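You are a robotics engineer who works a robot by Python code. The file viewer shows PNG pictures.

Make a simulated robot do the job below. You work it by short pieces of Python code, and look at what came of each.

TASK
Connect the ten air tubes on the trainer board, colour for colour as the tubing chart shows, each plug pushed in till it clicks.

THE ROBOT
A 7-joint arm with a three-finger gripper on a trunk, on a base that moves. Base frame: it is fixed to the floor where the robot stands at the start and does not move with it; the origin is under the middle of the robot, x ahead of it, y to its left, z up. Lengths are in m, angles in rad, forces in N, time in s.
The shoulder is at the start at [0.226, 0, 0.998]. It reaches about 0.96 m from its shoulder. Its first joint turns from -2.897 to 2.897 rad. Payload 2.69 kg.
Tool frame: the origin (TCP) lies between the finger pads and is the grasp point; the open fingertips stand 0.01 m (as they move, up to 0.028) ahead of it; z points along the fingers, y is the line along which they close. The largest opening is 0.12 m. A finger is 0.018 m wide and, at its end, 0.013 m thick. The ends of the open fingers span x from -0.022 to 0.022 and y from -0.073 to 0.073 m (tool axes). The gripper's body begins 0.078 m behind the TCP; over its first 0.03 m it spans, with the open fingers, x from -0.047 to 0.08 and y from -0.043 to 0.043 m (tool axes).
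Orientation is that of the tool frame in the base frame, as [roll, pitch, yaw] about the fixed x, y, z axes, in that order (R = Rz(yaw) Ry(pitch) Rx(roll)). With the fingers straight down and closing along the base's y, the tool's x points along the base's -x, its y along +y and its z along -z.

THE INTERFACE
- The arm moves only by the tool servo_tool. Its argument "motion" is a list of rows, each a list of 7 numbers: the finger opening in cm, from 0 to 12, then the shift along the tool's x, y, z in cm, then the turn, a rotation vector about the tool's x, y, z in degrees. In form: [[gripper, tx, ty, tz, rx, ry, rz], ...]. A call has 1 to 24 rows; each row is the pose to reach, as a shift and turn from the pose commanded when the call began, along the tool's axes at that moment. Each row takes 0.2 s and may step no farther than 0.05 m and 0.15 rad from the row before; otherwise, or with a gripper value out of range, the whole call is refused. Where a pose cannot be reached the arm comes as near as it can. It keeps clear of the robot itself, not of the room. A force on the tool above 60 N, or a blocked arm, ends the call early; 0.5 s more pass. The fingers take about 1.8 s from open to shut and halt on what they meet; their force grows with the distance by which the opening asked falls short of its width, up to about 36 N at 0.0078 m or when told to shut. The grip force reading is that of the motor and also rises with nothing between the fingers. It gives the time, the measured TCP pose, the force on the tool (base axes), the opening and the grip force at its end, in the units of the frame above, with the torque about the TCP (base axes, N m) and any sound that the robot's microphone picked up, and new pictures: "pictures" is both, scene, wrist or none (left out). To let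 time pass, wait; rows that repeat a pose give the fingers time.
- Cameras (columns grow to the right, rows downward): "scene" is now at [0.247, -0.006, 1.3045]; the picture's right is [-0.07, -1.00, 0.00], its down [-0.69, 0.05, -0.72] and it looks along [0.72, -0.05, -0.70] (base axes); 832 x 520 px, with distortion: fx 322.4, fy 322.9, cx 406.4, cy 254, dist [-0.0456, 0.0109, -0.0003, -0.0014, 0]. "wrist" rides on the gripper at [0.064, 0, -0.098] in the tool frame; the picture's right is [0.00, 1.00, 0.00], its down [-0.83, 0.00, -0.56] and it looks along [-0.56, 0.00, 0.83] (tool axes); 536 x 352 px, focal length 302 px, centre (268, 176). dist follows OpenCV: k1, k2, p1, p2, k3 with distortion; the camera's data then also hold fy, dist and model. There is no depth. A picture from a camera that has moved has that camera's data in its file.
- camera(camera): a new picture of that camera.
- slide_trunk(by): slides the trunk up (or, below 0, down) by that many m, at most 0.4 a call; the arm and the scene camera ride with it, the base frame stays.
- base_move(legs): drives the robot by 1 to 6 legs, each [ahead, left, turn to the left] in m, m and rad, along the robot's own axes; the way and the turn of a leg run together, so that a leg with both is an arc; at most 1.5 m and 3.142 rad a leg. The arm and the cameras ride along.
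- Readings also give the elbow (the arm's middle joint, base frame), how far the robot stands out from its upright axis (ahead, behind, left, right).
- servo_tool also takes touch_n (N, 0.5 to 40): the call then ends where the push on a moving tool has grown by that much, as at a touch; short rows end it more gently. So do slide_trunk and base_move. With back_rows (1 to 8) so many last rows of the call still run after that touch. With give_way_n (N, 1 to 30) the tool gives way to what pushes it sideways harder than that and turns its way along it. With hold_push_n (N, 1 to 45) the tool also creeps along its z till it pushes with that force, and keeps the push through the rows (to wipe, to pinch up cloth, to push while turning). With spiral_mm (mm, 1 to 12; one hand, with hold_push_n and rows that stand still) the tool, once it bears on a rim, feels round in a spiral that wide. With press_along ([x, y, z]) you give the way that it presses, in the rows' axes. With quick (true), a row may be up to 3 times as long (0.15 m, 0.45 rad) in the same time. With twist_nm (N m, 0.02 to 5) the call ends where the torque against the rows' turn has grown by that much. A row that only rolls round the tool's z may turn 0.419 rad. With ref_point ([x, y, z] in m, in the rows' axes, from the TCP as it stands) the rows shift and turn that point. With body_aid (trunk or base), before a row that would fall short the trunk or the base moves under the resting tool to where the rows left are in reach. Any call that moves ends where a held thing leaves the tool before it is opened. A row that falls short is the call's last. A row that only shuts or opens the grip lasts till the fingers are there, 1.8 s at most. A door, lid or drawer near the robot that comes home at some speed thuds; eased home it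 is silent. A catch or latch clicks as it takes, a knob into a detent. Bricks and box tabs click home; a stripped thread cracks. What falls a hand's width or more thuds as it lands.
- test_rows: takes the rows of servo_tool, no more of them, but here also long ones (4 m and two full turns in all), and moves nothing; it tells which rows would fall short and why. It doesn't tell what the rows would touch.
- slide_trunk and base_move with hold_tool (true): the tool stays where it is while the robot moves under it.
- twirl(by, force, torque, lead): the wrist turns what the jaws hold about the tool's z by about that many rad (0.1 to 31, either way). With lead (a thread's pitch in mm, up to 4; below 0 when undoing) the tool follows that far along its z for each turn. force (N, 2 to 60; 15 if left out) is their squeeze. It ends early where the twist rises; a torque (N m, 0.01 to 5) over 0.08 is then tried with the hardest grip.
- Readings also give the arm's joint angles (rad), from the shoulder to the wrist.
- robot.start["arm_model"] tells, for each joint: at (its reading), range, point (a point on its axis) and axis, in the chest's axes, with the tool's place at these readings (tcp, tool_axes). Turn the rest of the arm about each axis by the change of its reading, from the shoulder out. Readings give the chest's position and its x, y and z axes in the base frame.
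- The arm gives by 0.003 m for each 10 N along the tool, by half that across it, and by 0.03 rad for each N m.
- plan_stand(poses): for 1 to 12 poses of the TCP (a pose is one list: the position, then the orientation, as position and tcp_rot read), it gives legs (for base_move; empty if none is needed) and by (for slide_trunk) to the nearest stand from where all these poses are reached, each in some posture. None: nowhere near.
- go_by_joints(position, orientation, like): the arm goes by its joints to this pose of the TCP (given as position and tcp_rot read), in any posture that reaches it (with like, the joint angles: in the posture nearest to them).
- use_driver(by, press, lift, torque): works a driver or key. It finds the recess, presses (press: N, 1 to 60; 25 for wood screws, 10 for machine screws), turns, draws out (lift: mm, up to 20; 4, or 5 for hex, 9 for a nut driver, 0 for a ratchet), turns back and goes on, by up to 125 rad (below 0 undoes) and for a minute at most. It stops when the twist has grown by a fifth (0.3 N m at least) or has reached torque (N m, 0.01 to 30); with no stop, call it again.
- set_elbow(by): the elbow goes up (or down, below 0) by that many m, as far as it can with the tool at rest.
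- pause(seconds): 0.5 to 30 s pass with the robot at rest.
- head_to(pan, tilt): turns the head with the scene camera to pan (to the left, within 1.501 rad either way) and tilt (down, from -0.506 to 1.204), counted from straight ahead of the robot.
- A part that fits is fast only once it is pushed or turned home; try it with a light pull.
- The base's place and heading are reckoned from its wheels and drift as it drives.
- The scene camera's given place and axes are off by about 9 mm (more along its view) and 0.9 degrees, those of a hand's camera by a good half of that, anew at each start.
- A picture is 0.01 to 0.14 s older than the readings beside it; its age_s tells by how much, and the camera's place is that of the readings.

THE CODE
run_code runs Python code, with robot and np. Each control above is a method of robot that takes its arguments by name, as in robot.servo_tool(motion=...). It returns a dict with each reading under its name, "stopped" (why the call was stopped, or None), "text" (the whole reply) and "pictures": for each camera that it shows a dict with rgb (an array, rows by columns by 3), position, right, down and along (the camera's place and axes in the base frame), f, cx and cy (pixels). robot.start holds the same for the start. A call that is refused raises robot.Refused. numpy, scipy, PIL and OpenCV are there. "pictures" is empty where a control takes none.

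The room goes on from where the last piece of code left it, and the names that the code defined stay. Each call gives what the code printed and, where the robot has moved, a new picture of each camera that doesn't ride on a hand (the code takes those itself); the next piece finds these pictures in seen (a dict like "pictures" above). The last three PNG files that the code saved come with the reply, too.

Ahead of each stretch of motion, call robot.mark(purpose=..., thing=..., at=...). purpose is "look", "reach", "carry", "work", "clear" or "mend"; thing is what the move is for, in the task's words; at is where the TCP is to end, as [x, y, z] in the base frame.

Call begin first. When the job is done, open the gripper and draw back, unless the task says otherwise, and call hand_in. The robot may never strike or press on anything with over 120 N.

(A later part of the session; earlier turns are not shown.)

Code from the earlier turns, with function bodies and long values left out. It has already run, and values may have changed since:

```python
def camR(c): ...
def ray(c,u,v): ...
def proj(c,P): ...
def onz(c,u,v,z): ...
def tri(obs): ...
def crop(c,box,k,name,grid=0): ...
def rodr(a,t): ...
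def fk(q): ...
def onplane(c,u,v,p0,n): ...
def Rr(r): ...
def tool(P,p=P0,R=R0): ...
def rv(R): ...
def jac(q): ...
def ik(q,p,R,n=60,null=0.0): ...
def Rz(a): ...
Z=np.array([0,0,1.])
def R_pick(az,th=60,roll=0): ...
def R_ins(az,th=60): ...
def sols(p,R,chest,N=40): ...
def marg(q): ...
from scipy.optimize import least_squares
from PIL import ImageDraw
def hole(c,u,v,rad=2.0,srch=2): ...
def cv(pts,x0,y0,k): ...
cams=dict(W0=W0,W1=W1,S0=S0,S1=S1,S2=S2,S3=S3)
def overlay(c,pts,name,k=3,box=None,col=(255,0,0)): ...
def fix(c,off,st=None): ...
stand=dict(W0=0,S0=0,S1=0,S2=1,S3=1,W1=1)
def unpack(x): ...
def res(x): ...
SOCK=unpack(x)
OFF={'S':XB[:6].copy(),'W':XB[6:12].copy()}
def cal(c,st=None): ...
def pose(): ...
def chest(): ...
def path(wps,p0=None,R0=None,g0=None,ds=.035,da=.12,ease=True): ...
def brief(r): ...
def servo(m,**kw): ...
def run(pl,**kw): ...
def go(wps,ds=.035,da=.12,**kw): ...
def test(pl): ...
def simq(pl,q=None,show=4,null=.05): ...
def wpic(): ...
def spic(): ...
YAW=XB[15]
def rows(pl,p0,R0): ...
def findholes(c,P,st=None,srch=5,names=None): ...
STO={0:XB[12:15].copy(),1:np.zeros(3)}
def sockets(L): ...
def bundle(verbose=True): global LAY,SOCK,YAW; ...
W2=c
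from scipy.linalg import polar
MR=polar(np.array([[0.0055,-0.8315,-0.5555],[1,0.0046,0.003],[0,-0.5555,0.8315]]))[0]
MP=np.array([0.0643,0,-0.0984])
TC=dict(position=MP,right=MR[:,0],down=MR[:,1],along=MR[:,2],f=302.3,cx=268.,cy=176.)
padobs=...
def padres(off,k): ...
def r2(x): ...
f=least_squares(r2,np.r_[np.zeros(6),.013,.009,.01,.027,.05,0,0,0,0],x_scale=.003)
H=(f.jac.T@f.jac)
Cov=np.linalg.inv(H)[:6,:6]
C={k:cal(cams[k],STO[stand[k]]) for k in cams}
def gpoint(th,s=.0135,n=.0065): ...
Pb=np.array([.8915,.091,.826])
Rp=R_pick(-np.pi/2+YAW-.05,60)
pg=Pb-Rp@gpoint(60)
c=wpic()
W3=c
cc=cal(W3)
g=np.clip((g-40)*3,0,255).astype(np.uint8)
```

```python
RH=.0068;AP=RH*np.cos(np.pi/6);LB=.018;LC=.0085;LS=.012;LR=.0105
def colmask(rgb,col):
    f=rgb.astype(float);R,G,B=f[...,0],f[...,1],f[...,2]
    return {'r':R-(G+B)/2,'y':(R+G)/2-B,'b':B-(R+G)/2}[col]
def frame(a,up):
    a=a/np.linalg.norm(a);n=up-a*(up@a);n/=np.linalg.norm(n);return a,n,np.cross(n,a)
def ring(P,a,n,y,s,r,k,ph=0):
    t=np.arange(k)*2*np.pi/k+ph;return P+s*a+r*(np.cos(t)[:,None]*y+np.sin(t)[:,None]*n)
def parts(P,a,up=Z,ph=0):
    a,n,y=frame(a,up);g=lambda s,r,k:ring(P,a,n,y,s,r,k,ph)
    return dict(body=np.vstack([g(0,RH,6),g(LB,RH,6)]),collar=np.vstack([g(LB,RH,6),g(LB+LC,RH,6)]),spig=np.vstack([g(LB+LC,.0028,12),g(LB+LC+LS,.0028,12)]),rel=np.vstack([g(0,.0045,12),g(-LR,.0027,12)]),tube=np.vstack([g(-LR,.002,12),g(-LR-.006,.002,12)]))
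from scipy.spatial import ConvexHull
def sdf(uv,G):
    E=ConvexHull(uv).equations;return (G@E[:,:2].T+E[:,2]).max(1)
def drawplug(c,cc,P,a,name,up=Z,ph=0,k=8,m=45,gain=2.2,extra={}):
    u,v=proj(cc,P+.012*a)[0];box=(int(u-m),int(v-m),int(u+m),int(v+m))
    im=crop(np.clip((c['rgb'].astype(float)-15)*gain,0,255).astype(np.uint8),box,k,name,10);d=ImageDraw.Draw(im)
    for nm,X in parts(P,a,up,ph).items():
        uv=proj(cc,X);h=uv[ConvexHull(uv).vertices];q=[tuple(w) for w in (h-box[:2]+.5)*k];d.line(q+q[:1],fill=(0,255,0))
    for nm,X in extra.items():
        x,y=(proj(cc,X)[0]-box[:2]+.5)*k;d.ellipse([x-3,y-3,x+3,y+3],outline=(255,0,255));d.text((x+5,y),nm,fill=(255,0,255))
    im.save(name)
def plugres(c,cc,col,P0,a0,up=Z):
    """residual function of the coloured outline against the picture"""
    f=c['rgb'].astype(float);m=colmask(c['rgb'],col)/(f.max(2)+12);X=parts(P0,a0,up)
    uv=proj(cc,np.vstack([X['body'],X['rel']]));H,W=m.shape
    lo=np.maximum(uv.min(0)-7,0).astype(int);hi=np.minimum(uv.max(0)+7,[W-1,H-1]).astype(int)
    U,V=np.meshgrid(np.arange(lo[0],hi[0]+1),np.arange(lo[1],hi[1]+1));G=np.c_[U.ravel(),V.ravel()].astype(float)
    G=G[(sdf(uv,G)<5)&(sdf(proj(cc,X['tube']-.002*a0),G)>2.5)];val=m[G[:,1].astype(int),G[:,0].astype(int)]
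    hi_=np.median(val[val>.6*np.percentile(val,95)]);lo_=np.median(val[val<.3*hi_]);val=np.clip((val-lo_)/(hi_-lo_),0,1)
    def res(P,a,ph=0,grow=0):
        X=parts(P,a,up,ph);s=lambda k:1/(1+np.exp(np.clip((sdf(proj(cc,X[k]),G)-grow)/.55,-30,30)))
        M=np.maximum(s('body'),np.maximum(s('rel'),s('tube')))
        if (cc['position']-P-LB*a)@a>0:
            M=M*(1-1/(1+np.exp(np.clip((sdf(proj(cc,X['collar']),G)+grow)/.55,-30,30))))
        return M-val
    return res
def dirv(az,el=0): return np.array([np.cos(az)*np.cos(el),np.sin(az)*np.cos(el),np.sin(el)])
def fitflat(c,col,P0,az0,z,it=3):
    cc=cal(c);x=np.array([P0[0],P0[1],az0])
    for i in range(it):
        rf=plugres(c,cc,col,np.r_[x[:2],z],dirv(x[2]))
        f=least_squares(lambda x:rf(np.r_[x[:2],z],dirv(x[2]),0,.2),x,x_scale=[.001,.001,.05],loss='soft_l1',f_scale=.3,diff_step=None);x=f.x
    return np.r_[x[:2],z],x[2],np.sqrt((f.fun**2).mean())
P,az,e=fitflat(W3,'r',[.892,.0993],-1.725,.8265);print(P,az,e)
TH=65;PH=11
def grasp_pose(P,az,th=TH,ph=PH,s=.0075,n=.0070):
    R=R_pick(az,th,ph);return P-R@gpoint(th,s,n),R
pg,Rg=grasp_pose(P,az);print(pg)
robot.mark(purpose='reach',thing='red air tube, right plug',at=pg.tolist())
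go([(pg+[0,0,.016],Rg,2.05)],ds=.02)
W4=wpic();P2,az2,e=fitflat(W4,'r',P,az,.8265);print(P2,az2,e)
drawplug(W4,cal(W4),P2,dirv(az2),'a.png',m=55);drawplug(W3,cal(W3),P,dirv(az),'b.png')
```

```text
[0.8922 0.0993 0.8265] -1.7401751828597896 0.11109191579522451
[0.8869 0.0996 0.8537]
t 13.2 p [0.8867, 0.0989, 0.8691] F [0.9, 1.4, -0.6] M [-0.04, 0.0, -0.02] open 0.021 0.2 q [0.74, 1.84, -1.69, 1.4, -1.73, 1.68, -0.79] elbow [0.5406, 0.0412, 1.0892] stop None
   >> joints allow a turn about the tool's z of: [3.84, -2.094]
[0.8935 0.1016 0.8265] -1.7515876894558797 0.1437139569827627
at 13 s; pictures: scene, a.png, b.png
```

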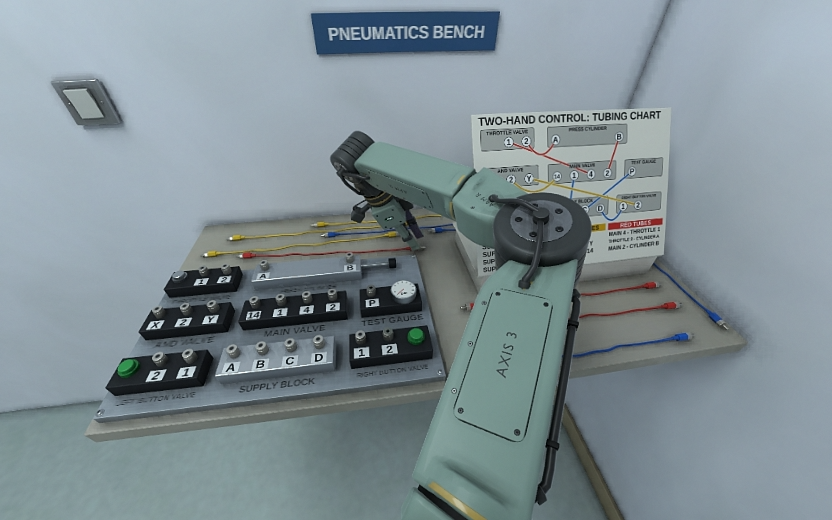

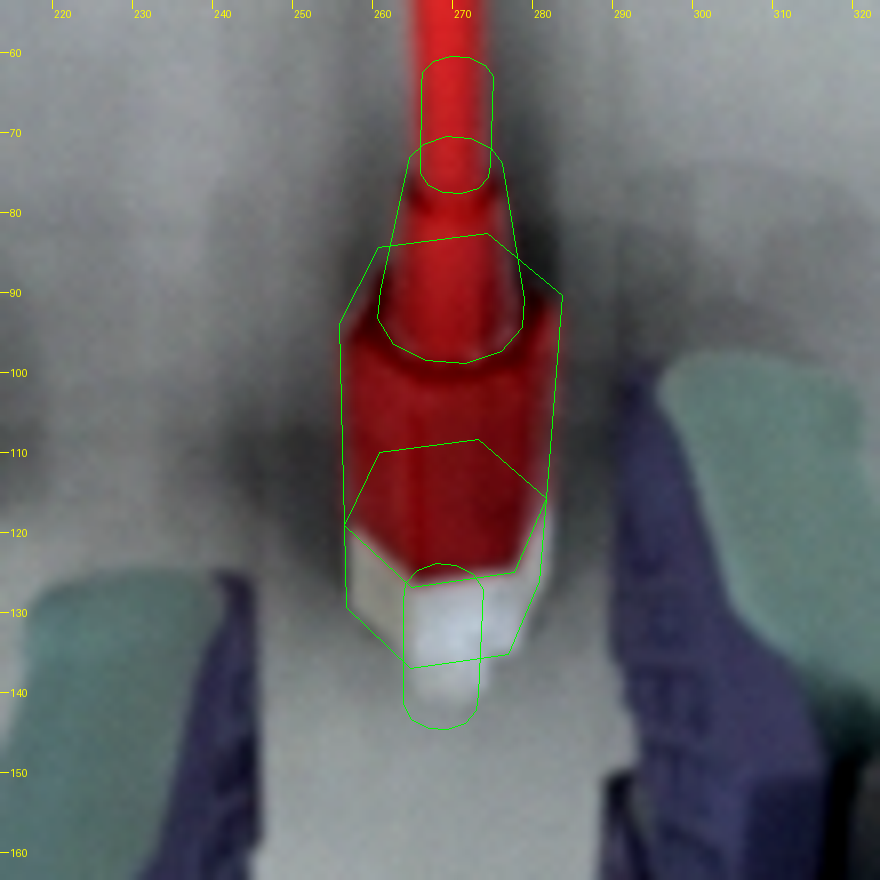

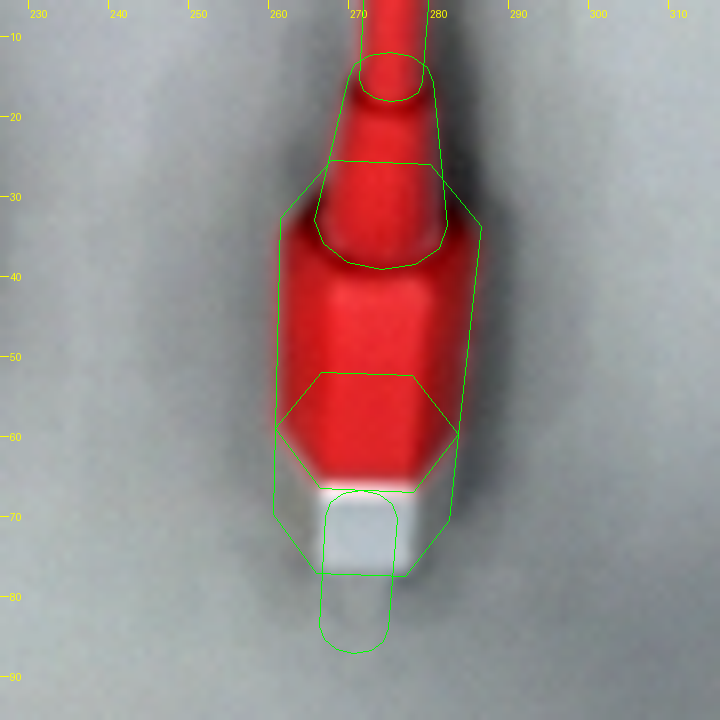

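```python
def fit3(cs,col,P0,az0,el0=0,free_el=False,it=3,ph0=0,free_ph=False):
    ccs=[cal(c) for c in cs];x=np.r_[P0,az0,el0,ph0]
    for i in range(it):
        rfs=[plugres(c,cc,col,x[:3],dirv(x[3],x[4])) for c,cc in zip(cs,ccs)]
        F=lambda x:np.concatenate([rf(x[:3],dirv(x[3],x[4]),x[5],.2) for rf in rfs]+[[(x[4]-el0)*(0.5 if free_el else 300),(x[5]-ph0)*(.3 if free_ph else 300)]])
        f=least_squares(F,x,x_scale=[.001,.001,.001,.05,.05,.2],loss='soft_l1',f_scale=.3);x=f.x
    return x,np.sqrt((f.fun**2).mean())
x,e=fit3([W3,W4],'r',P,az);print(x,e)
for z in (.818,.820,.822,.824,.826,.828):
    print(z,fitflat(W3,'r',P+(.8265-z)*np.array([0,-.85,0]),az,z),fitflat(W4,'r',P2+(.8265-z)*np.array([0,-1.1,0]),az,z))
for w_ in (W2,W3,W4):
    r=w_['r'];p,R=np.array(r['position']),Rr(r);print(tool(w_['position'],p,R)-MP,rv(MR.T@R.T@camR(w_)),r['chest position'],r['trunk travel left (down, up)'])
drawplug(W4,cal(W4),x[:3],dirv(x[3]),'a.png',m=55);drawplug(W3,cal(W3),x[:3],dirv(x[3]),'b.png')
```

```text
[ 0.8928  0.099   0.8254 -1.7543 -0.0017 -0.0001] 0.17103215025450055
0.818 (array([0.8913, 0.0918, 0.818 ]), np.float64(-1.7397262553765647), np.float64(0.06832098844989078)) (array([0.8935, 0.0919, 0.818 ]), np.float64(-1.7468733455139784), np.float64(0.08368370486132953))
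0.82 (array([0.8916, 0.0935, 0.82  ]), np.float64(-1.7397421255768801), np.float64(0.0674301532948049)) (array([0.8935, 0.0942, 0.82  ]), np.float64(-1.748675613013331), np.float64(0.08277869286342775))
0.822 (array([0.8918, 0.0953, 0.822 ]), np.float64(-1.7400563182681401), np.float64(0.07472532254830416)) (array([0.8935, 0.0965, 0.822 ]), np.float64(-1.749835198649171), np.float64(0.09391290738897504))
0.824 (array([0.892 , 0.0971, 0.824 ]), np.float64(-1.7402476551960355), np.float64(0.0884195482320564)) (array([0.8935, 0.0987, 0.824 ]), np.float64(-1.7506952564669218), np.float64(0.11391876087703275))
0.826 (array([0.8922, 0.0989, 0.826 ]), np.float64(-1.7401589081968225), np.float64(0.10637675237325205)) (array([0.8935, 0.1011, 0.826 ]), np.float64(-1.7514900800732331), np.float64(0.13729416163572788))
0.828 (array([0.8924, 0.1007, 0.828 ]), np.float64(-1.7408916411198343), np.float64(0.12631191728348562)) (array([0.8935, 0.1033, 0.828 ]), np.float64(-1.7512745076143041), np.float64(0.16509606179798364))
[ 0.0013 -0.0004 -0.0013] [-0.0006  0.0005 -0.0015] [0.1747, 0.2743, 0.9991] [-0.575, 0.038]
[-0.     -0.0029 -0.0003] [-0.0031 -0.0031 -0.0006] [0.1748, 0.2743, 0.9991] [-0.575, 0.038]
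[ 0.0013 -0.0031 -0.0017] [-0.003   0.0025 -0.0027] [0.1748, 0.2744, 0.9991] [-0.575, 0.038]
at 13 s; pictures: a.png, b.png
```

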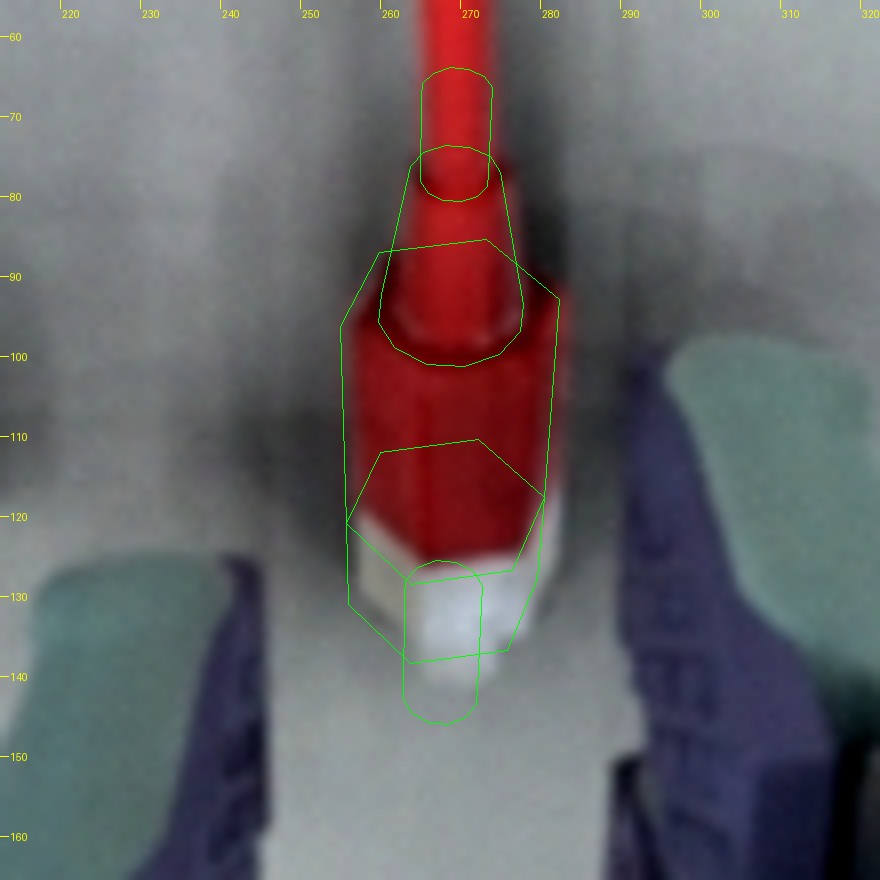

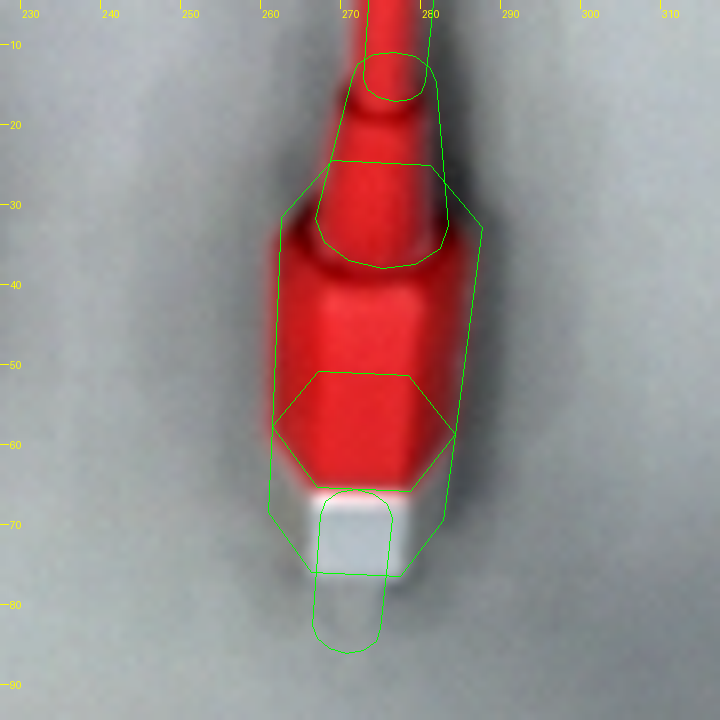

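```python
def campose(c):
    R=polar(camR(c))[0]@MR.T;return np.array(c['position'])-R@MP,R
def relrows(pl,base):
    return rows(pl,*base)
P,az,e=fitflat(W4,'r',[.8935,.0987],-1.75,.824)
pg,Rg=grasp_pose(P,az);base=campose(W4);print(pg,base[0])
pl=[(pg+[0,0,h],Rg,2.05) for h in [.012,.008,.006,.005,.004,.003,.002,.001,0,-.001,-.002,-.003,-.004,-.005,-.006]]
r=servo(rows(pl,*base),touch_n=2.5)
W5=wpic();print(campose(W5)[0]);crop(np.clip((W5['rgb'].astype(float)-15)*2.2,0,255).astype(np.uint8),(208,70,328,190),8,'a.png',10)
```

```text
[0.8882 0.0991 0.8512] [0.884  0.1011 0.8698]
t 15.7 p [0.8913, 0.0973, 0.8531] F [-0.5, 0.1, 0.6] M [0.01, -0.01, -0.02] open 0.021 0.0 q [0.74, 1.82, -1.7, 1.38, -1.75, 1.65, -0.79] elbow [0.543, 0.0405, 1.0831] stop stopped in row 9: the force on the tool changed by as much as was asked; the commanded pose now lies on the row's line, as far along as the tool got
   >> joints allow a turn about the tool's z of: [3.84, -2.094]
   >> stopped in row 9: the force on the tool changed by as much as was asked; the commanded pose now lies on the row's line, as far along as the tool got
[0.8906 0.0966 0.8515]
at 16 s; pictures: scene, a.png
```

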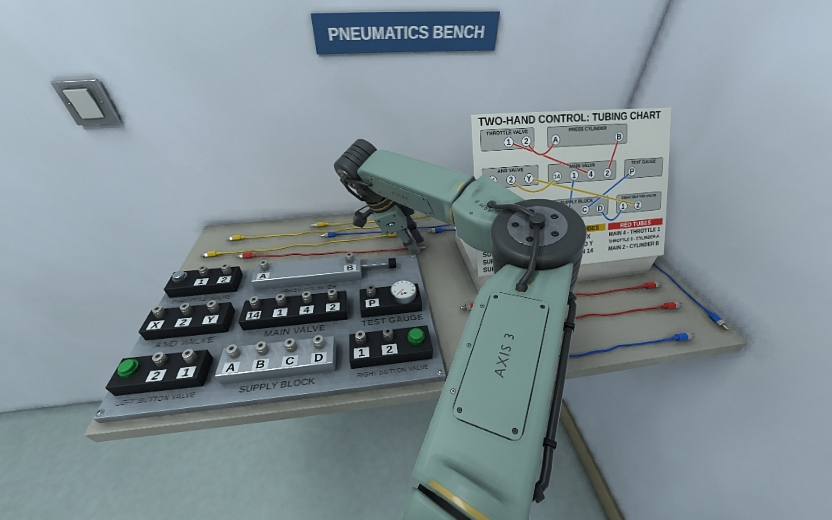

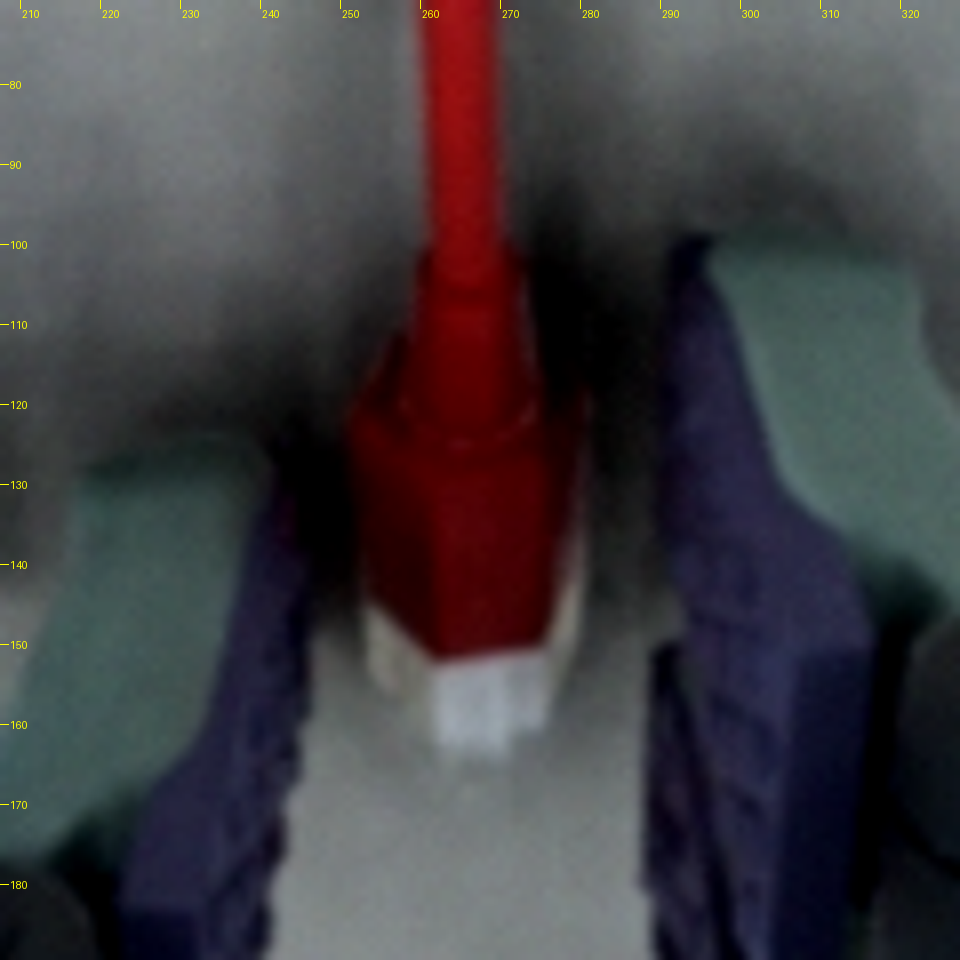

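```python
def tcam(): return fix(TC,OFF['W'])
def atn(th):
    t=np.radians(th);return np.array([-np.sin(t),0,np.cos(t)]),np.array([-np.cos(t),0,-np.sin(t)])
EY=np.array([0,1.,0])
def fithand(c,col,th,s0=.0075,n=.007,ph0=0,free=('s','y','yaw','ph'),it=2,verbose=True):
    cc=tcam();x=dict(s=s0,y=0.,yaw=0.,ph=ph0,n=n,th=np.radians(th));sc=dict(s=.001,y=.001,yaw=.03,ph=.2,n=.001,th=.03)
    def geo(x):
        a,nn=atn(np.degrees(x['th']));return gpoint(th,x['s'],x['n'])+x['y']*EY,a*np.cos(x['yaw'])+EY*np.sin(x['yaw']),nn
    for i in range(it):
        P,a,nn=geo(x);rf=plugres(c,cc,col,P,a,nn)
        def F(v):
            y={**x,**dict(zip(free,v))};P,a,nn=geo(y);return rf(P,a,y['ph'],.2)
        f=least_squares(F,[x[k] for k in free],x_scale=[sc[k] for k in free],loss='soft_l1',f_scale=.3);x.update(zip(free,f.x))
    x['e']=np.sqrt((f.fun**2).mean())
    if verbose: print({k:round(float(v*(1000 if k in 'syn' else 1 if k=='e' else 57.3)),3) for k,v in x.items()})
    return x,geo(x)
for n in (.005,.007,.009):
    for ph0 in (.2,-.2): x,g=fithand(W5,'r',65,n=n,ph0=ph0)
x,g=fithand(W5,'r',65,n=.007,ph0=-.2)
drawplug(W5,tcam(),g[0],g[1],'a.png',up=g[2],ph=x['ph'],m=50,extra=dict(C1=[.022,.0105,.028],S=[.009,-.0105,.028],S2=[-.009,-.0105,.028],I=[.004,.0105,.028]))
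```

```text
{'s': 7.533, 'y': -0.859, 'yaw': -0.668, 'ph': -16.369, 'n': 5.0, 'th': 65.005, 'e': 0.141}
{'s': 7.533, 'y': -0.859, 'yaw': -0.668, 'ph': -16.369, 'n': 5.0, 'th': 65.005, 'e': 0.141}
{'s': 5.186, 'y': -0.98, 'yaw': -1.702, 'ph': 24.598, 'n': 7.0, 'th': 65.005, 'e': 0.177}
{'s': 4.964, 'y': -0.798, 'yaw': -1.074, 'ph': -20.352, 'n': 7.0, 'th': 65.005, 'e': 0.163}
{'s': 2.674, 'y': -0.986, 'yaw': -1.699, 'ph': 27.257, 'n': 9.0, 'th': 65.005, 'e': 0.195}
{'s': 2.372, 'y': -0.764, 'yaw': -1.125, 'ph': -23.029, 'n': 9.0, 'th': 65.005, 'e': 0.186}
{'s': 4.964, 'y': -0.798, 'yaw': -1.074, 'ph': -20.352, 'n': 7.0, 'th': 65.005, 'e': 0.163}
at 16 s; pictures: a.png
```

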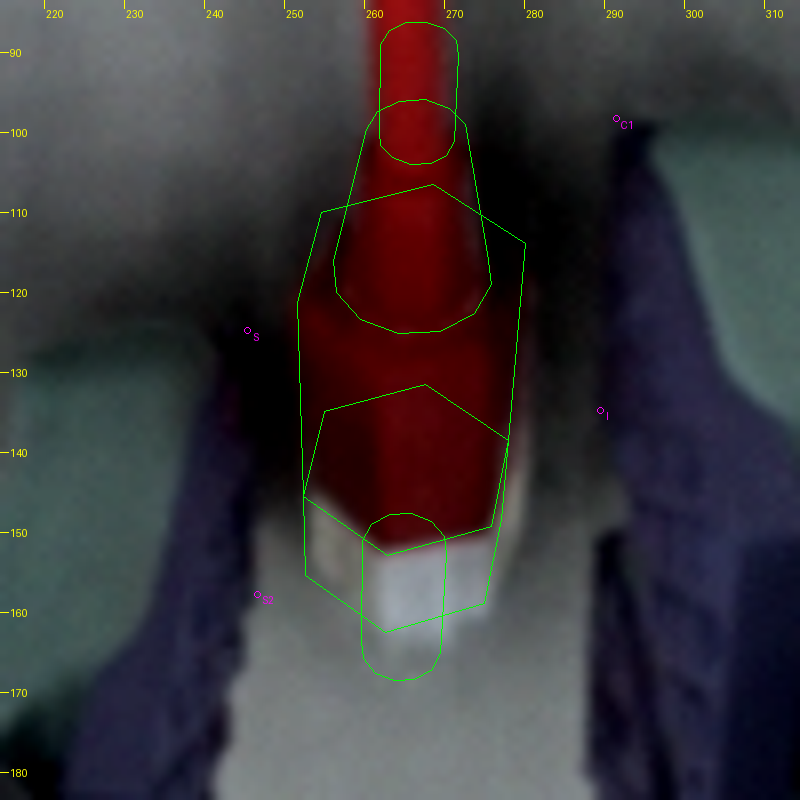

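```python
r=servo([[0,0,0,0,0,0,0]])
W6=wpic()
def bright(c,g=2.2): return np.clip((c['rgb'].astype(float)-10)*g,0,255).astype(np.uint8)
crop(bright(W6),(208,70,328,190),8,'a.png',10)
```

```text
t 16.4 p [0.8903, 0.0974, 0.8521] F [0.0, -0.3, 0.9] M [0.02, -0.05, 0.01] open 0.0128 30.1 q [0.74, 1.82, -1.7, 1.38, -1.75, 1.65, -0.79] elbow [0.543, 0.0405, 1.0831] stop None
   >> mean force: [-0.17, 0.12, 0.33]
   >> joints allow a turn about the tool's z of: [3.84, -2.094]
at 16 s; pictures: scene, a.png
```

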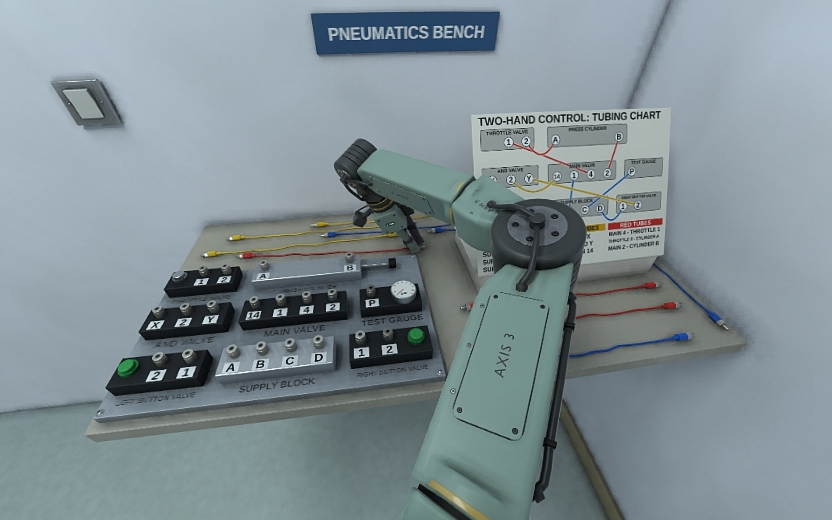

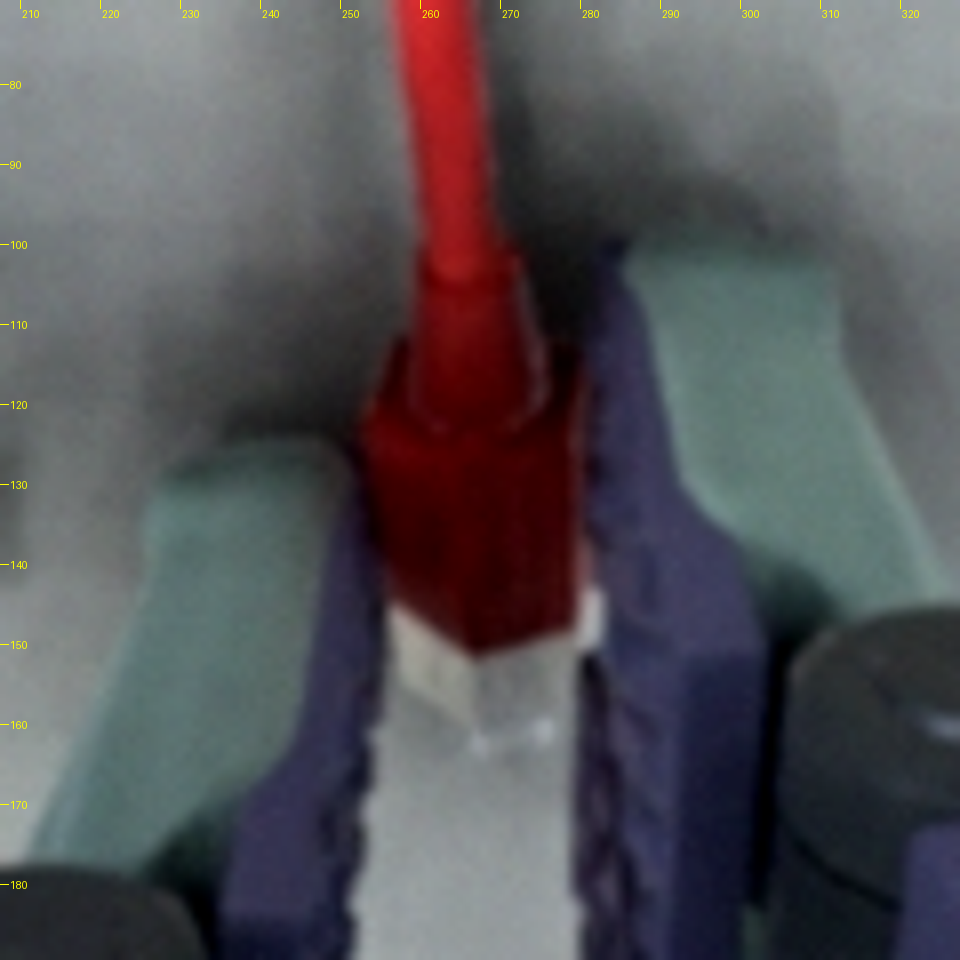

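```python
robot.mark(purpose='carry',thing='red air tube plug to press cylinder A',at=(SOCK['CA']+[-.02,0,.045]).tolist())
p,R=pose()
go([(p+[0,.003,.04],R,0)],ds=.015)
W7=wpic()
crop(bright(W7),(208,70,328,190),8,'a.png',10);crop(W7,(0,0,536,352),2,'b.png',20)
sc=spic();crop(sc,(330,190,450,270),10,'c.png',10)
```

```text
t 17.8 p [0.8912, 0.0999, 0.8926] F [-0.1, -0.2, 0.0] M [0.01, 0.01, 0.02] open 0.0128 36.0 q [0.73, 1.87, -1.67, 1.35, -1.7, 1.7, -0.82] elbow [0.5458, 0.0466, 1.102] stop None
   >> joints allow a turn about the tool's z of: [3.84, -2.094]
at 18 s; pictures: scene, a.png, b.png, c.png
```

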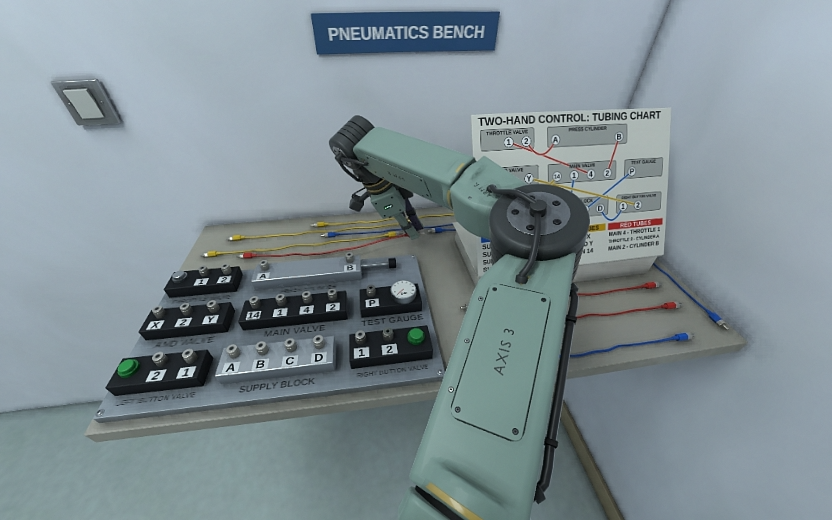

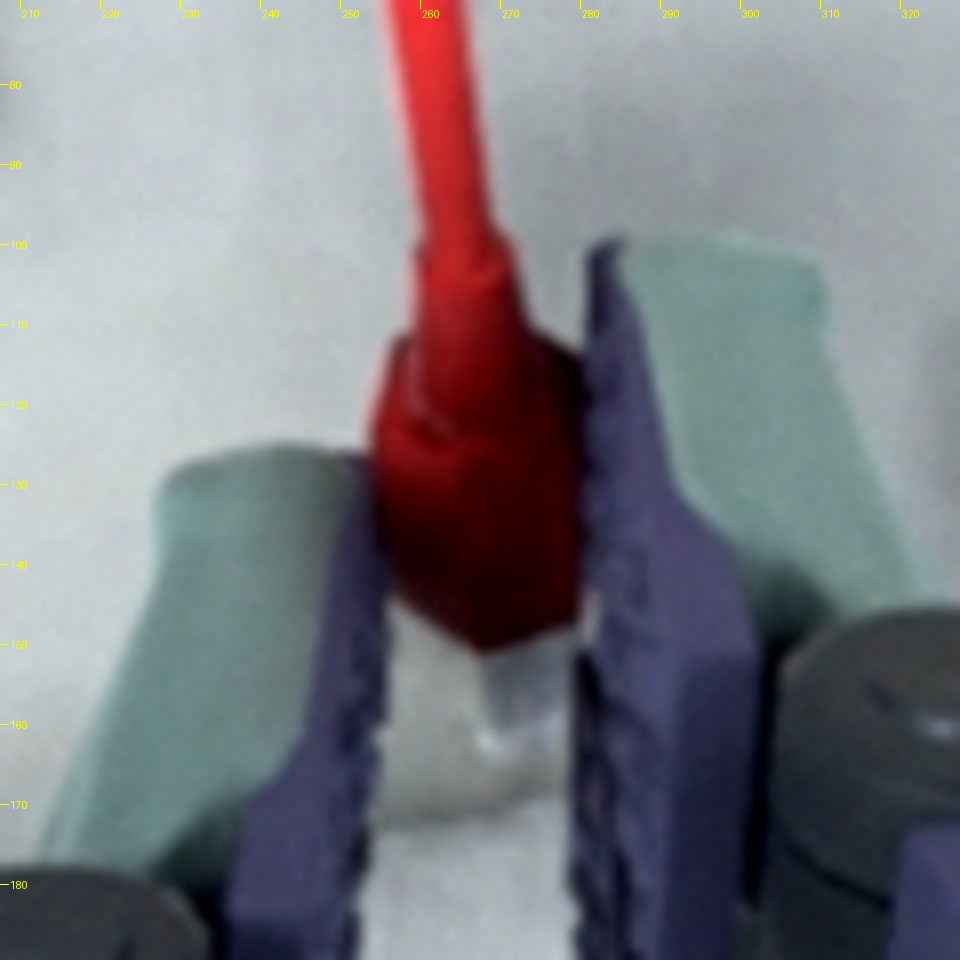

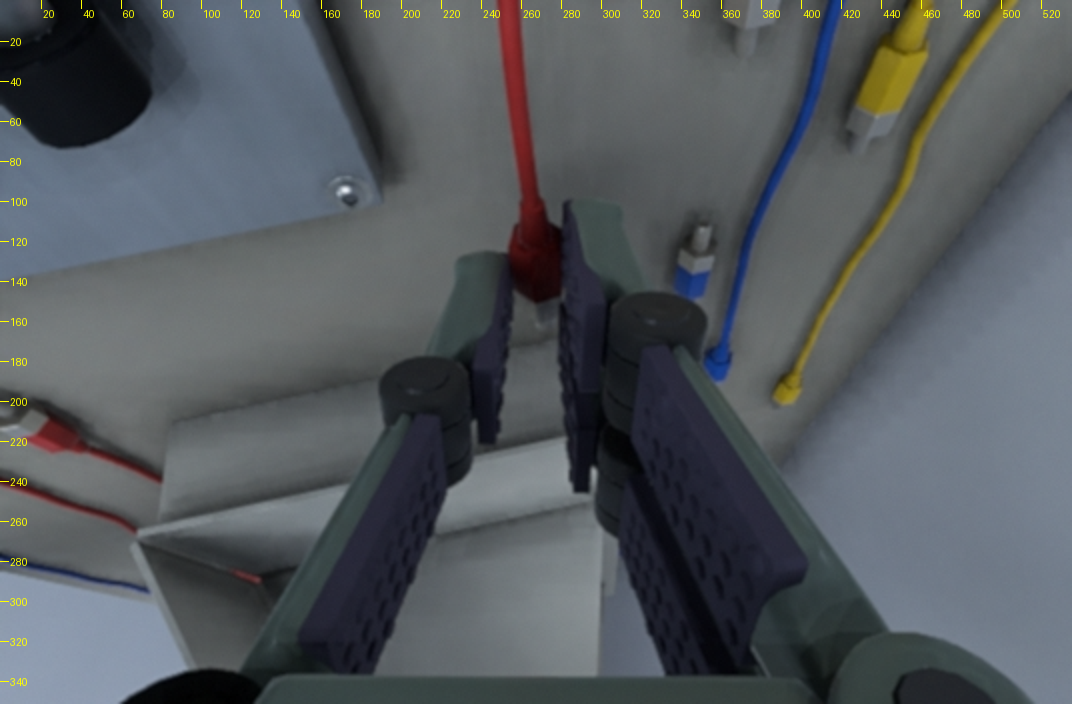

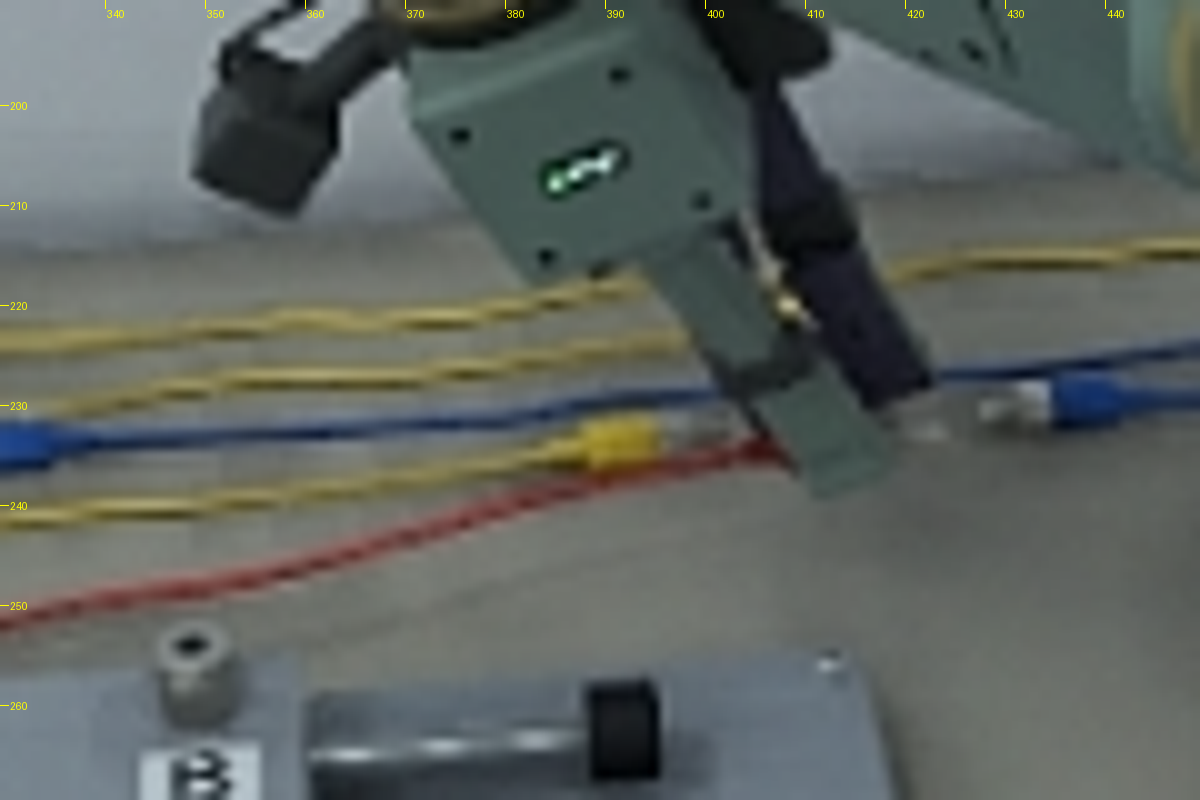

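```python
def fingerhulls(op):
    out=[]
    for sy,x0 in ((1,.013),(1,-.013),(-1,0)):
        out.append(np.array([[x0+e*.009,sy*(op/2+t+b*.0015),.0278-b*.046] for e in(-1,1) for t in(0,.013) for b in(0,1)]))
    return out
def plugres(c,cc,col,P0,a0,up=Z,occ=None):
    f=c['rgb'].astype(float);m=colmask(c['rgb'],col)/(f.max(2)+12);X=parts(P0,a0,up)
    uv=proj(cc,np.vstack([X['body'],X['rel']]));H,W=m.shape
    lo=np.maximum(uv.min(0)-7,0).astype(int);hi=np.minimum(uv.max(0)+7,[W-1,H-1]).astype(int)
    U,V=np.meshgrid(np.arange(lo[0],hi[0]+1),np.arange(lo[1],hi[1]+1));G=np.c_[U.ravel(),V.ravel()].astype(float)
    G=G[(sdf(uv,G)<5)&(sdf(proj(cc,X['tube']-.004*a0),G)>2.5)]
    if 'r' in c and 'dist' not in c:
        for h in fingerhulls(c['r']['opening']): G=G[sdf(proj(tcam(),h),G)>1.5]
    val=m[G[:,1].astype(int),G[:,0].astype(int)]
    hi_=np.median(val[val>.6*np.percentile(val,95)]);lo_=np.median(val[val<.3*hi_]);val=np.clip((val-lo_)/(hi_*.85-lo_),0,1)
    def res(P,a,ph=0,grow=0):
        X=parts(P,a,up,ph);s=lambda k:1/(1+np.exp(np.clip((sdf(proj(cc,X[k]),G)-grow)/.55,-30,30)))
        M=np.maximum(s('body'),np.maximum(s('rel'),s('tube')))
        if (cc['position']-P-LB*a)@a>0:
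            M=M*(1-1/(1+np.exp(np.clip((sdf(proj(cc,X['collar']),G)+grow)/.55,-30,30))))
        return M-val
    return res
# plug size from the open-finger pictures
for RH in (.0062,.0065,.0068):
    for LB in (.017,.018):
        print(RH,LB,fitflat(W3,'r',[.8918,.096],-1.74,.823)[2].round(3),fitflat(W4,'r',[.8935,.0975],-1.75,.823)[2].round(3),fithand(W5,'r',65,s0=.005,ph0=-.2,verbose=False)[0]['e'].round(3))
RH=.0065;LB=.0175
x,g=fithand(W5,'r',65,s0=.005,ph0=-.2)
x,g=fithand(W6,'r',65,s0=.005,ph0=-.4)
x,g=fithand(W7,'r',65,s0=.005,ph0=-.4,free=('s','y','yaw','ph','th'))
x,g=fithand(W7,'r',65,s0=.005,ph0=-.4)
drawplug(W7,tcam(),g[0],g[1],'a.png',up=g[2],ph=x['ph'],m=50)
```

```text
0.0062 0.017 0.145 0.143 0.106
0.0062 0.018 0.129 0.13 0.107
0.0065 0.017 0.096 0.094 0.092
0.0065 0.018 0.085 0.091 0.108
0.0068 0.017 0.056 0.062 0.11
0.0068 0.018 0.061 0.078 0.134
{'s': 5.57, 'y': -0.887, 'yaw': -0.225, 'ph': -8.388, 'n': 7.0, 'th': 65.005, 'e': 0.098}
{'s': 4.856, 'y': -0.361, 'yaw': 3.752, 'ph': -11.287, 'n': 7.0, 'th': 65.005, 'e': 0.118}
{'s': 6.819, 'y': -0.287, 'yaw': 4.187, 'ph': -17.643, 'n': 7.0, 'th': 56.199, 'e': 0.078}
{'s': 4.892, 'y': -0.43, 'yaw': 3.99, 'ph': -28.212, 'n': 7.0, 'th': 65.005, 'e': 0.158}
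at 18 s; pictures: a.png
```

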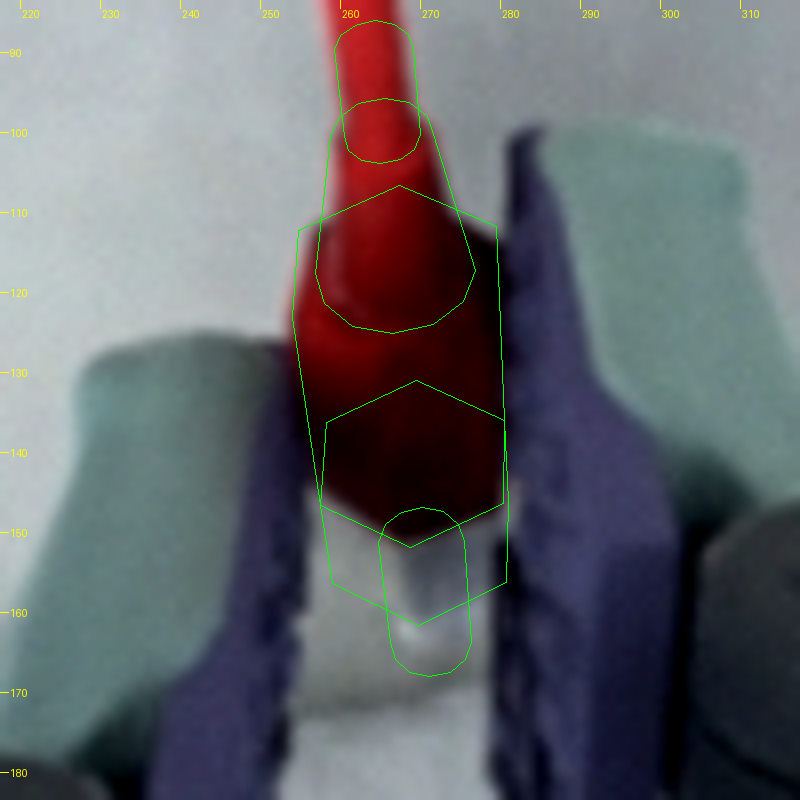

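```python
RH=.0068;LB=.0175
Py,azy,e=fitflat(W3,'y',[1.003,.089],-1.70,.823,it=4);print(Py,azy,e)
drawplug(W3,cal(W3),Py,dirv(azy),'a.png',m=48,k=10)
Py,azy,e=fitflat(W7,'y',[1.003,.089],-1.70,.823,it=4);print(Py,azy,e)
drawplug(W7,cal(W7),Py,dirv(azy),'b.png',m=48,k=10)
P,az,e=fitflat(W4,'r',[.8935,.0975],-1.75,.823);drawplug(W4,cal(W4),P,dirv(az),'c.png',m=48,k=10)
```

```text
[1.0019 0.0882 0.823 ] -1.6613104485501684 0.08889098285608409
[1.0039 0.0877 0.823 ] -1.6512332673397518 0.07090258887616847
at 18 s; pictures: a.png, b.png, c.png
```

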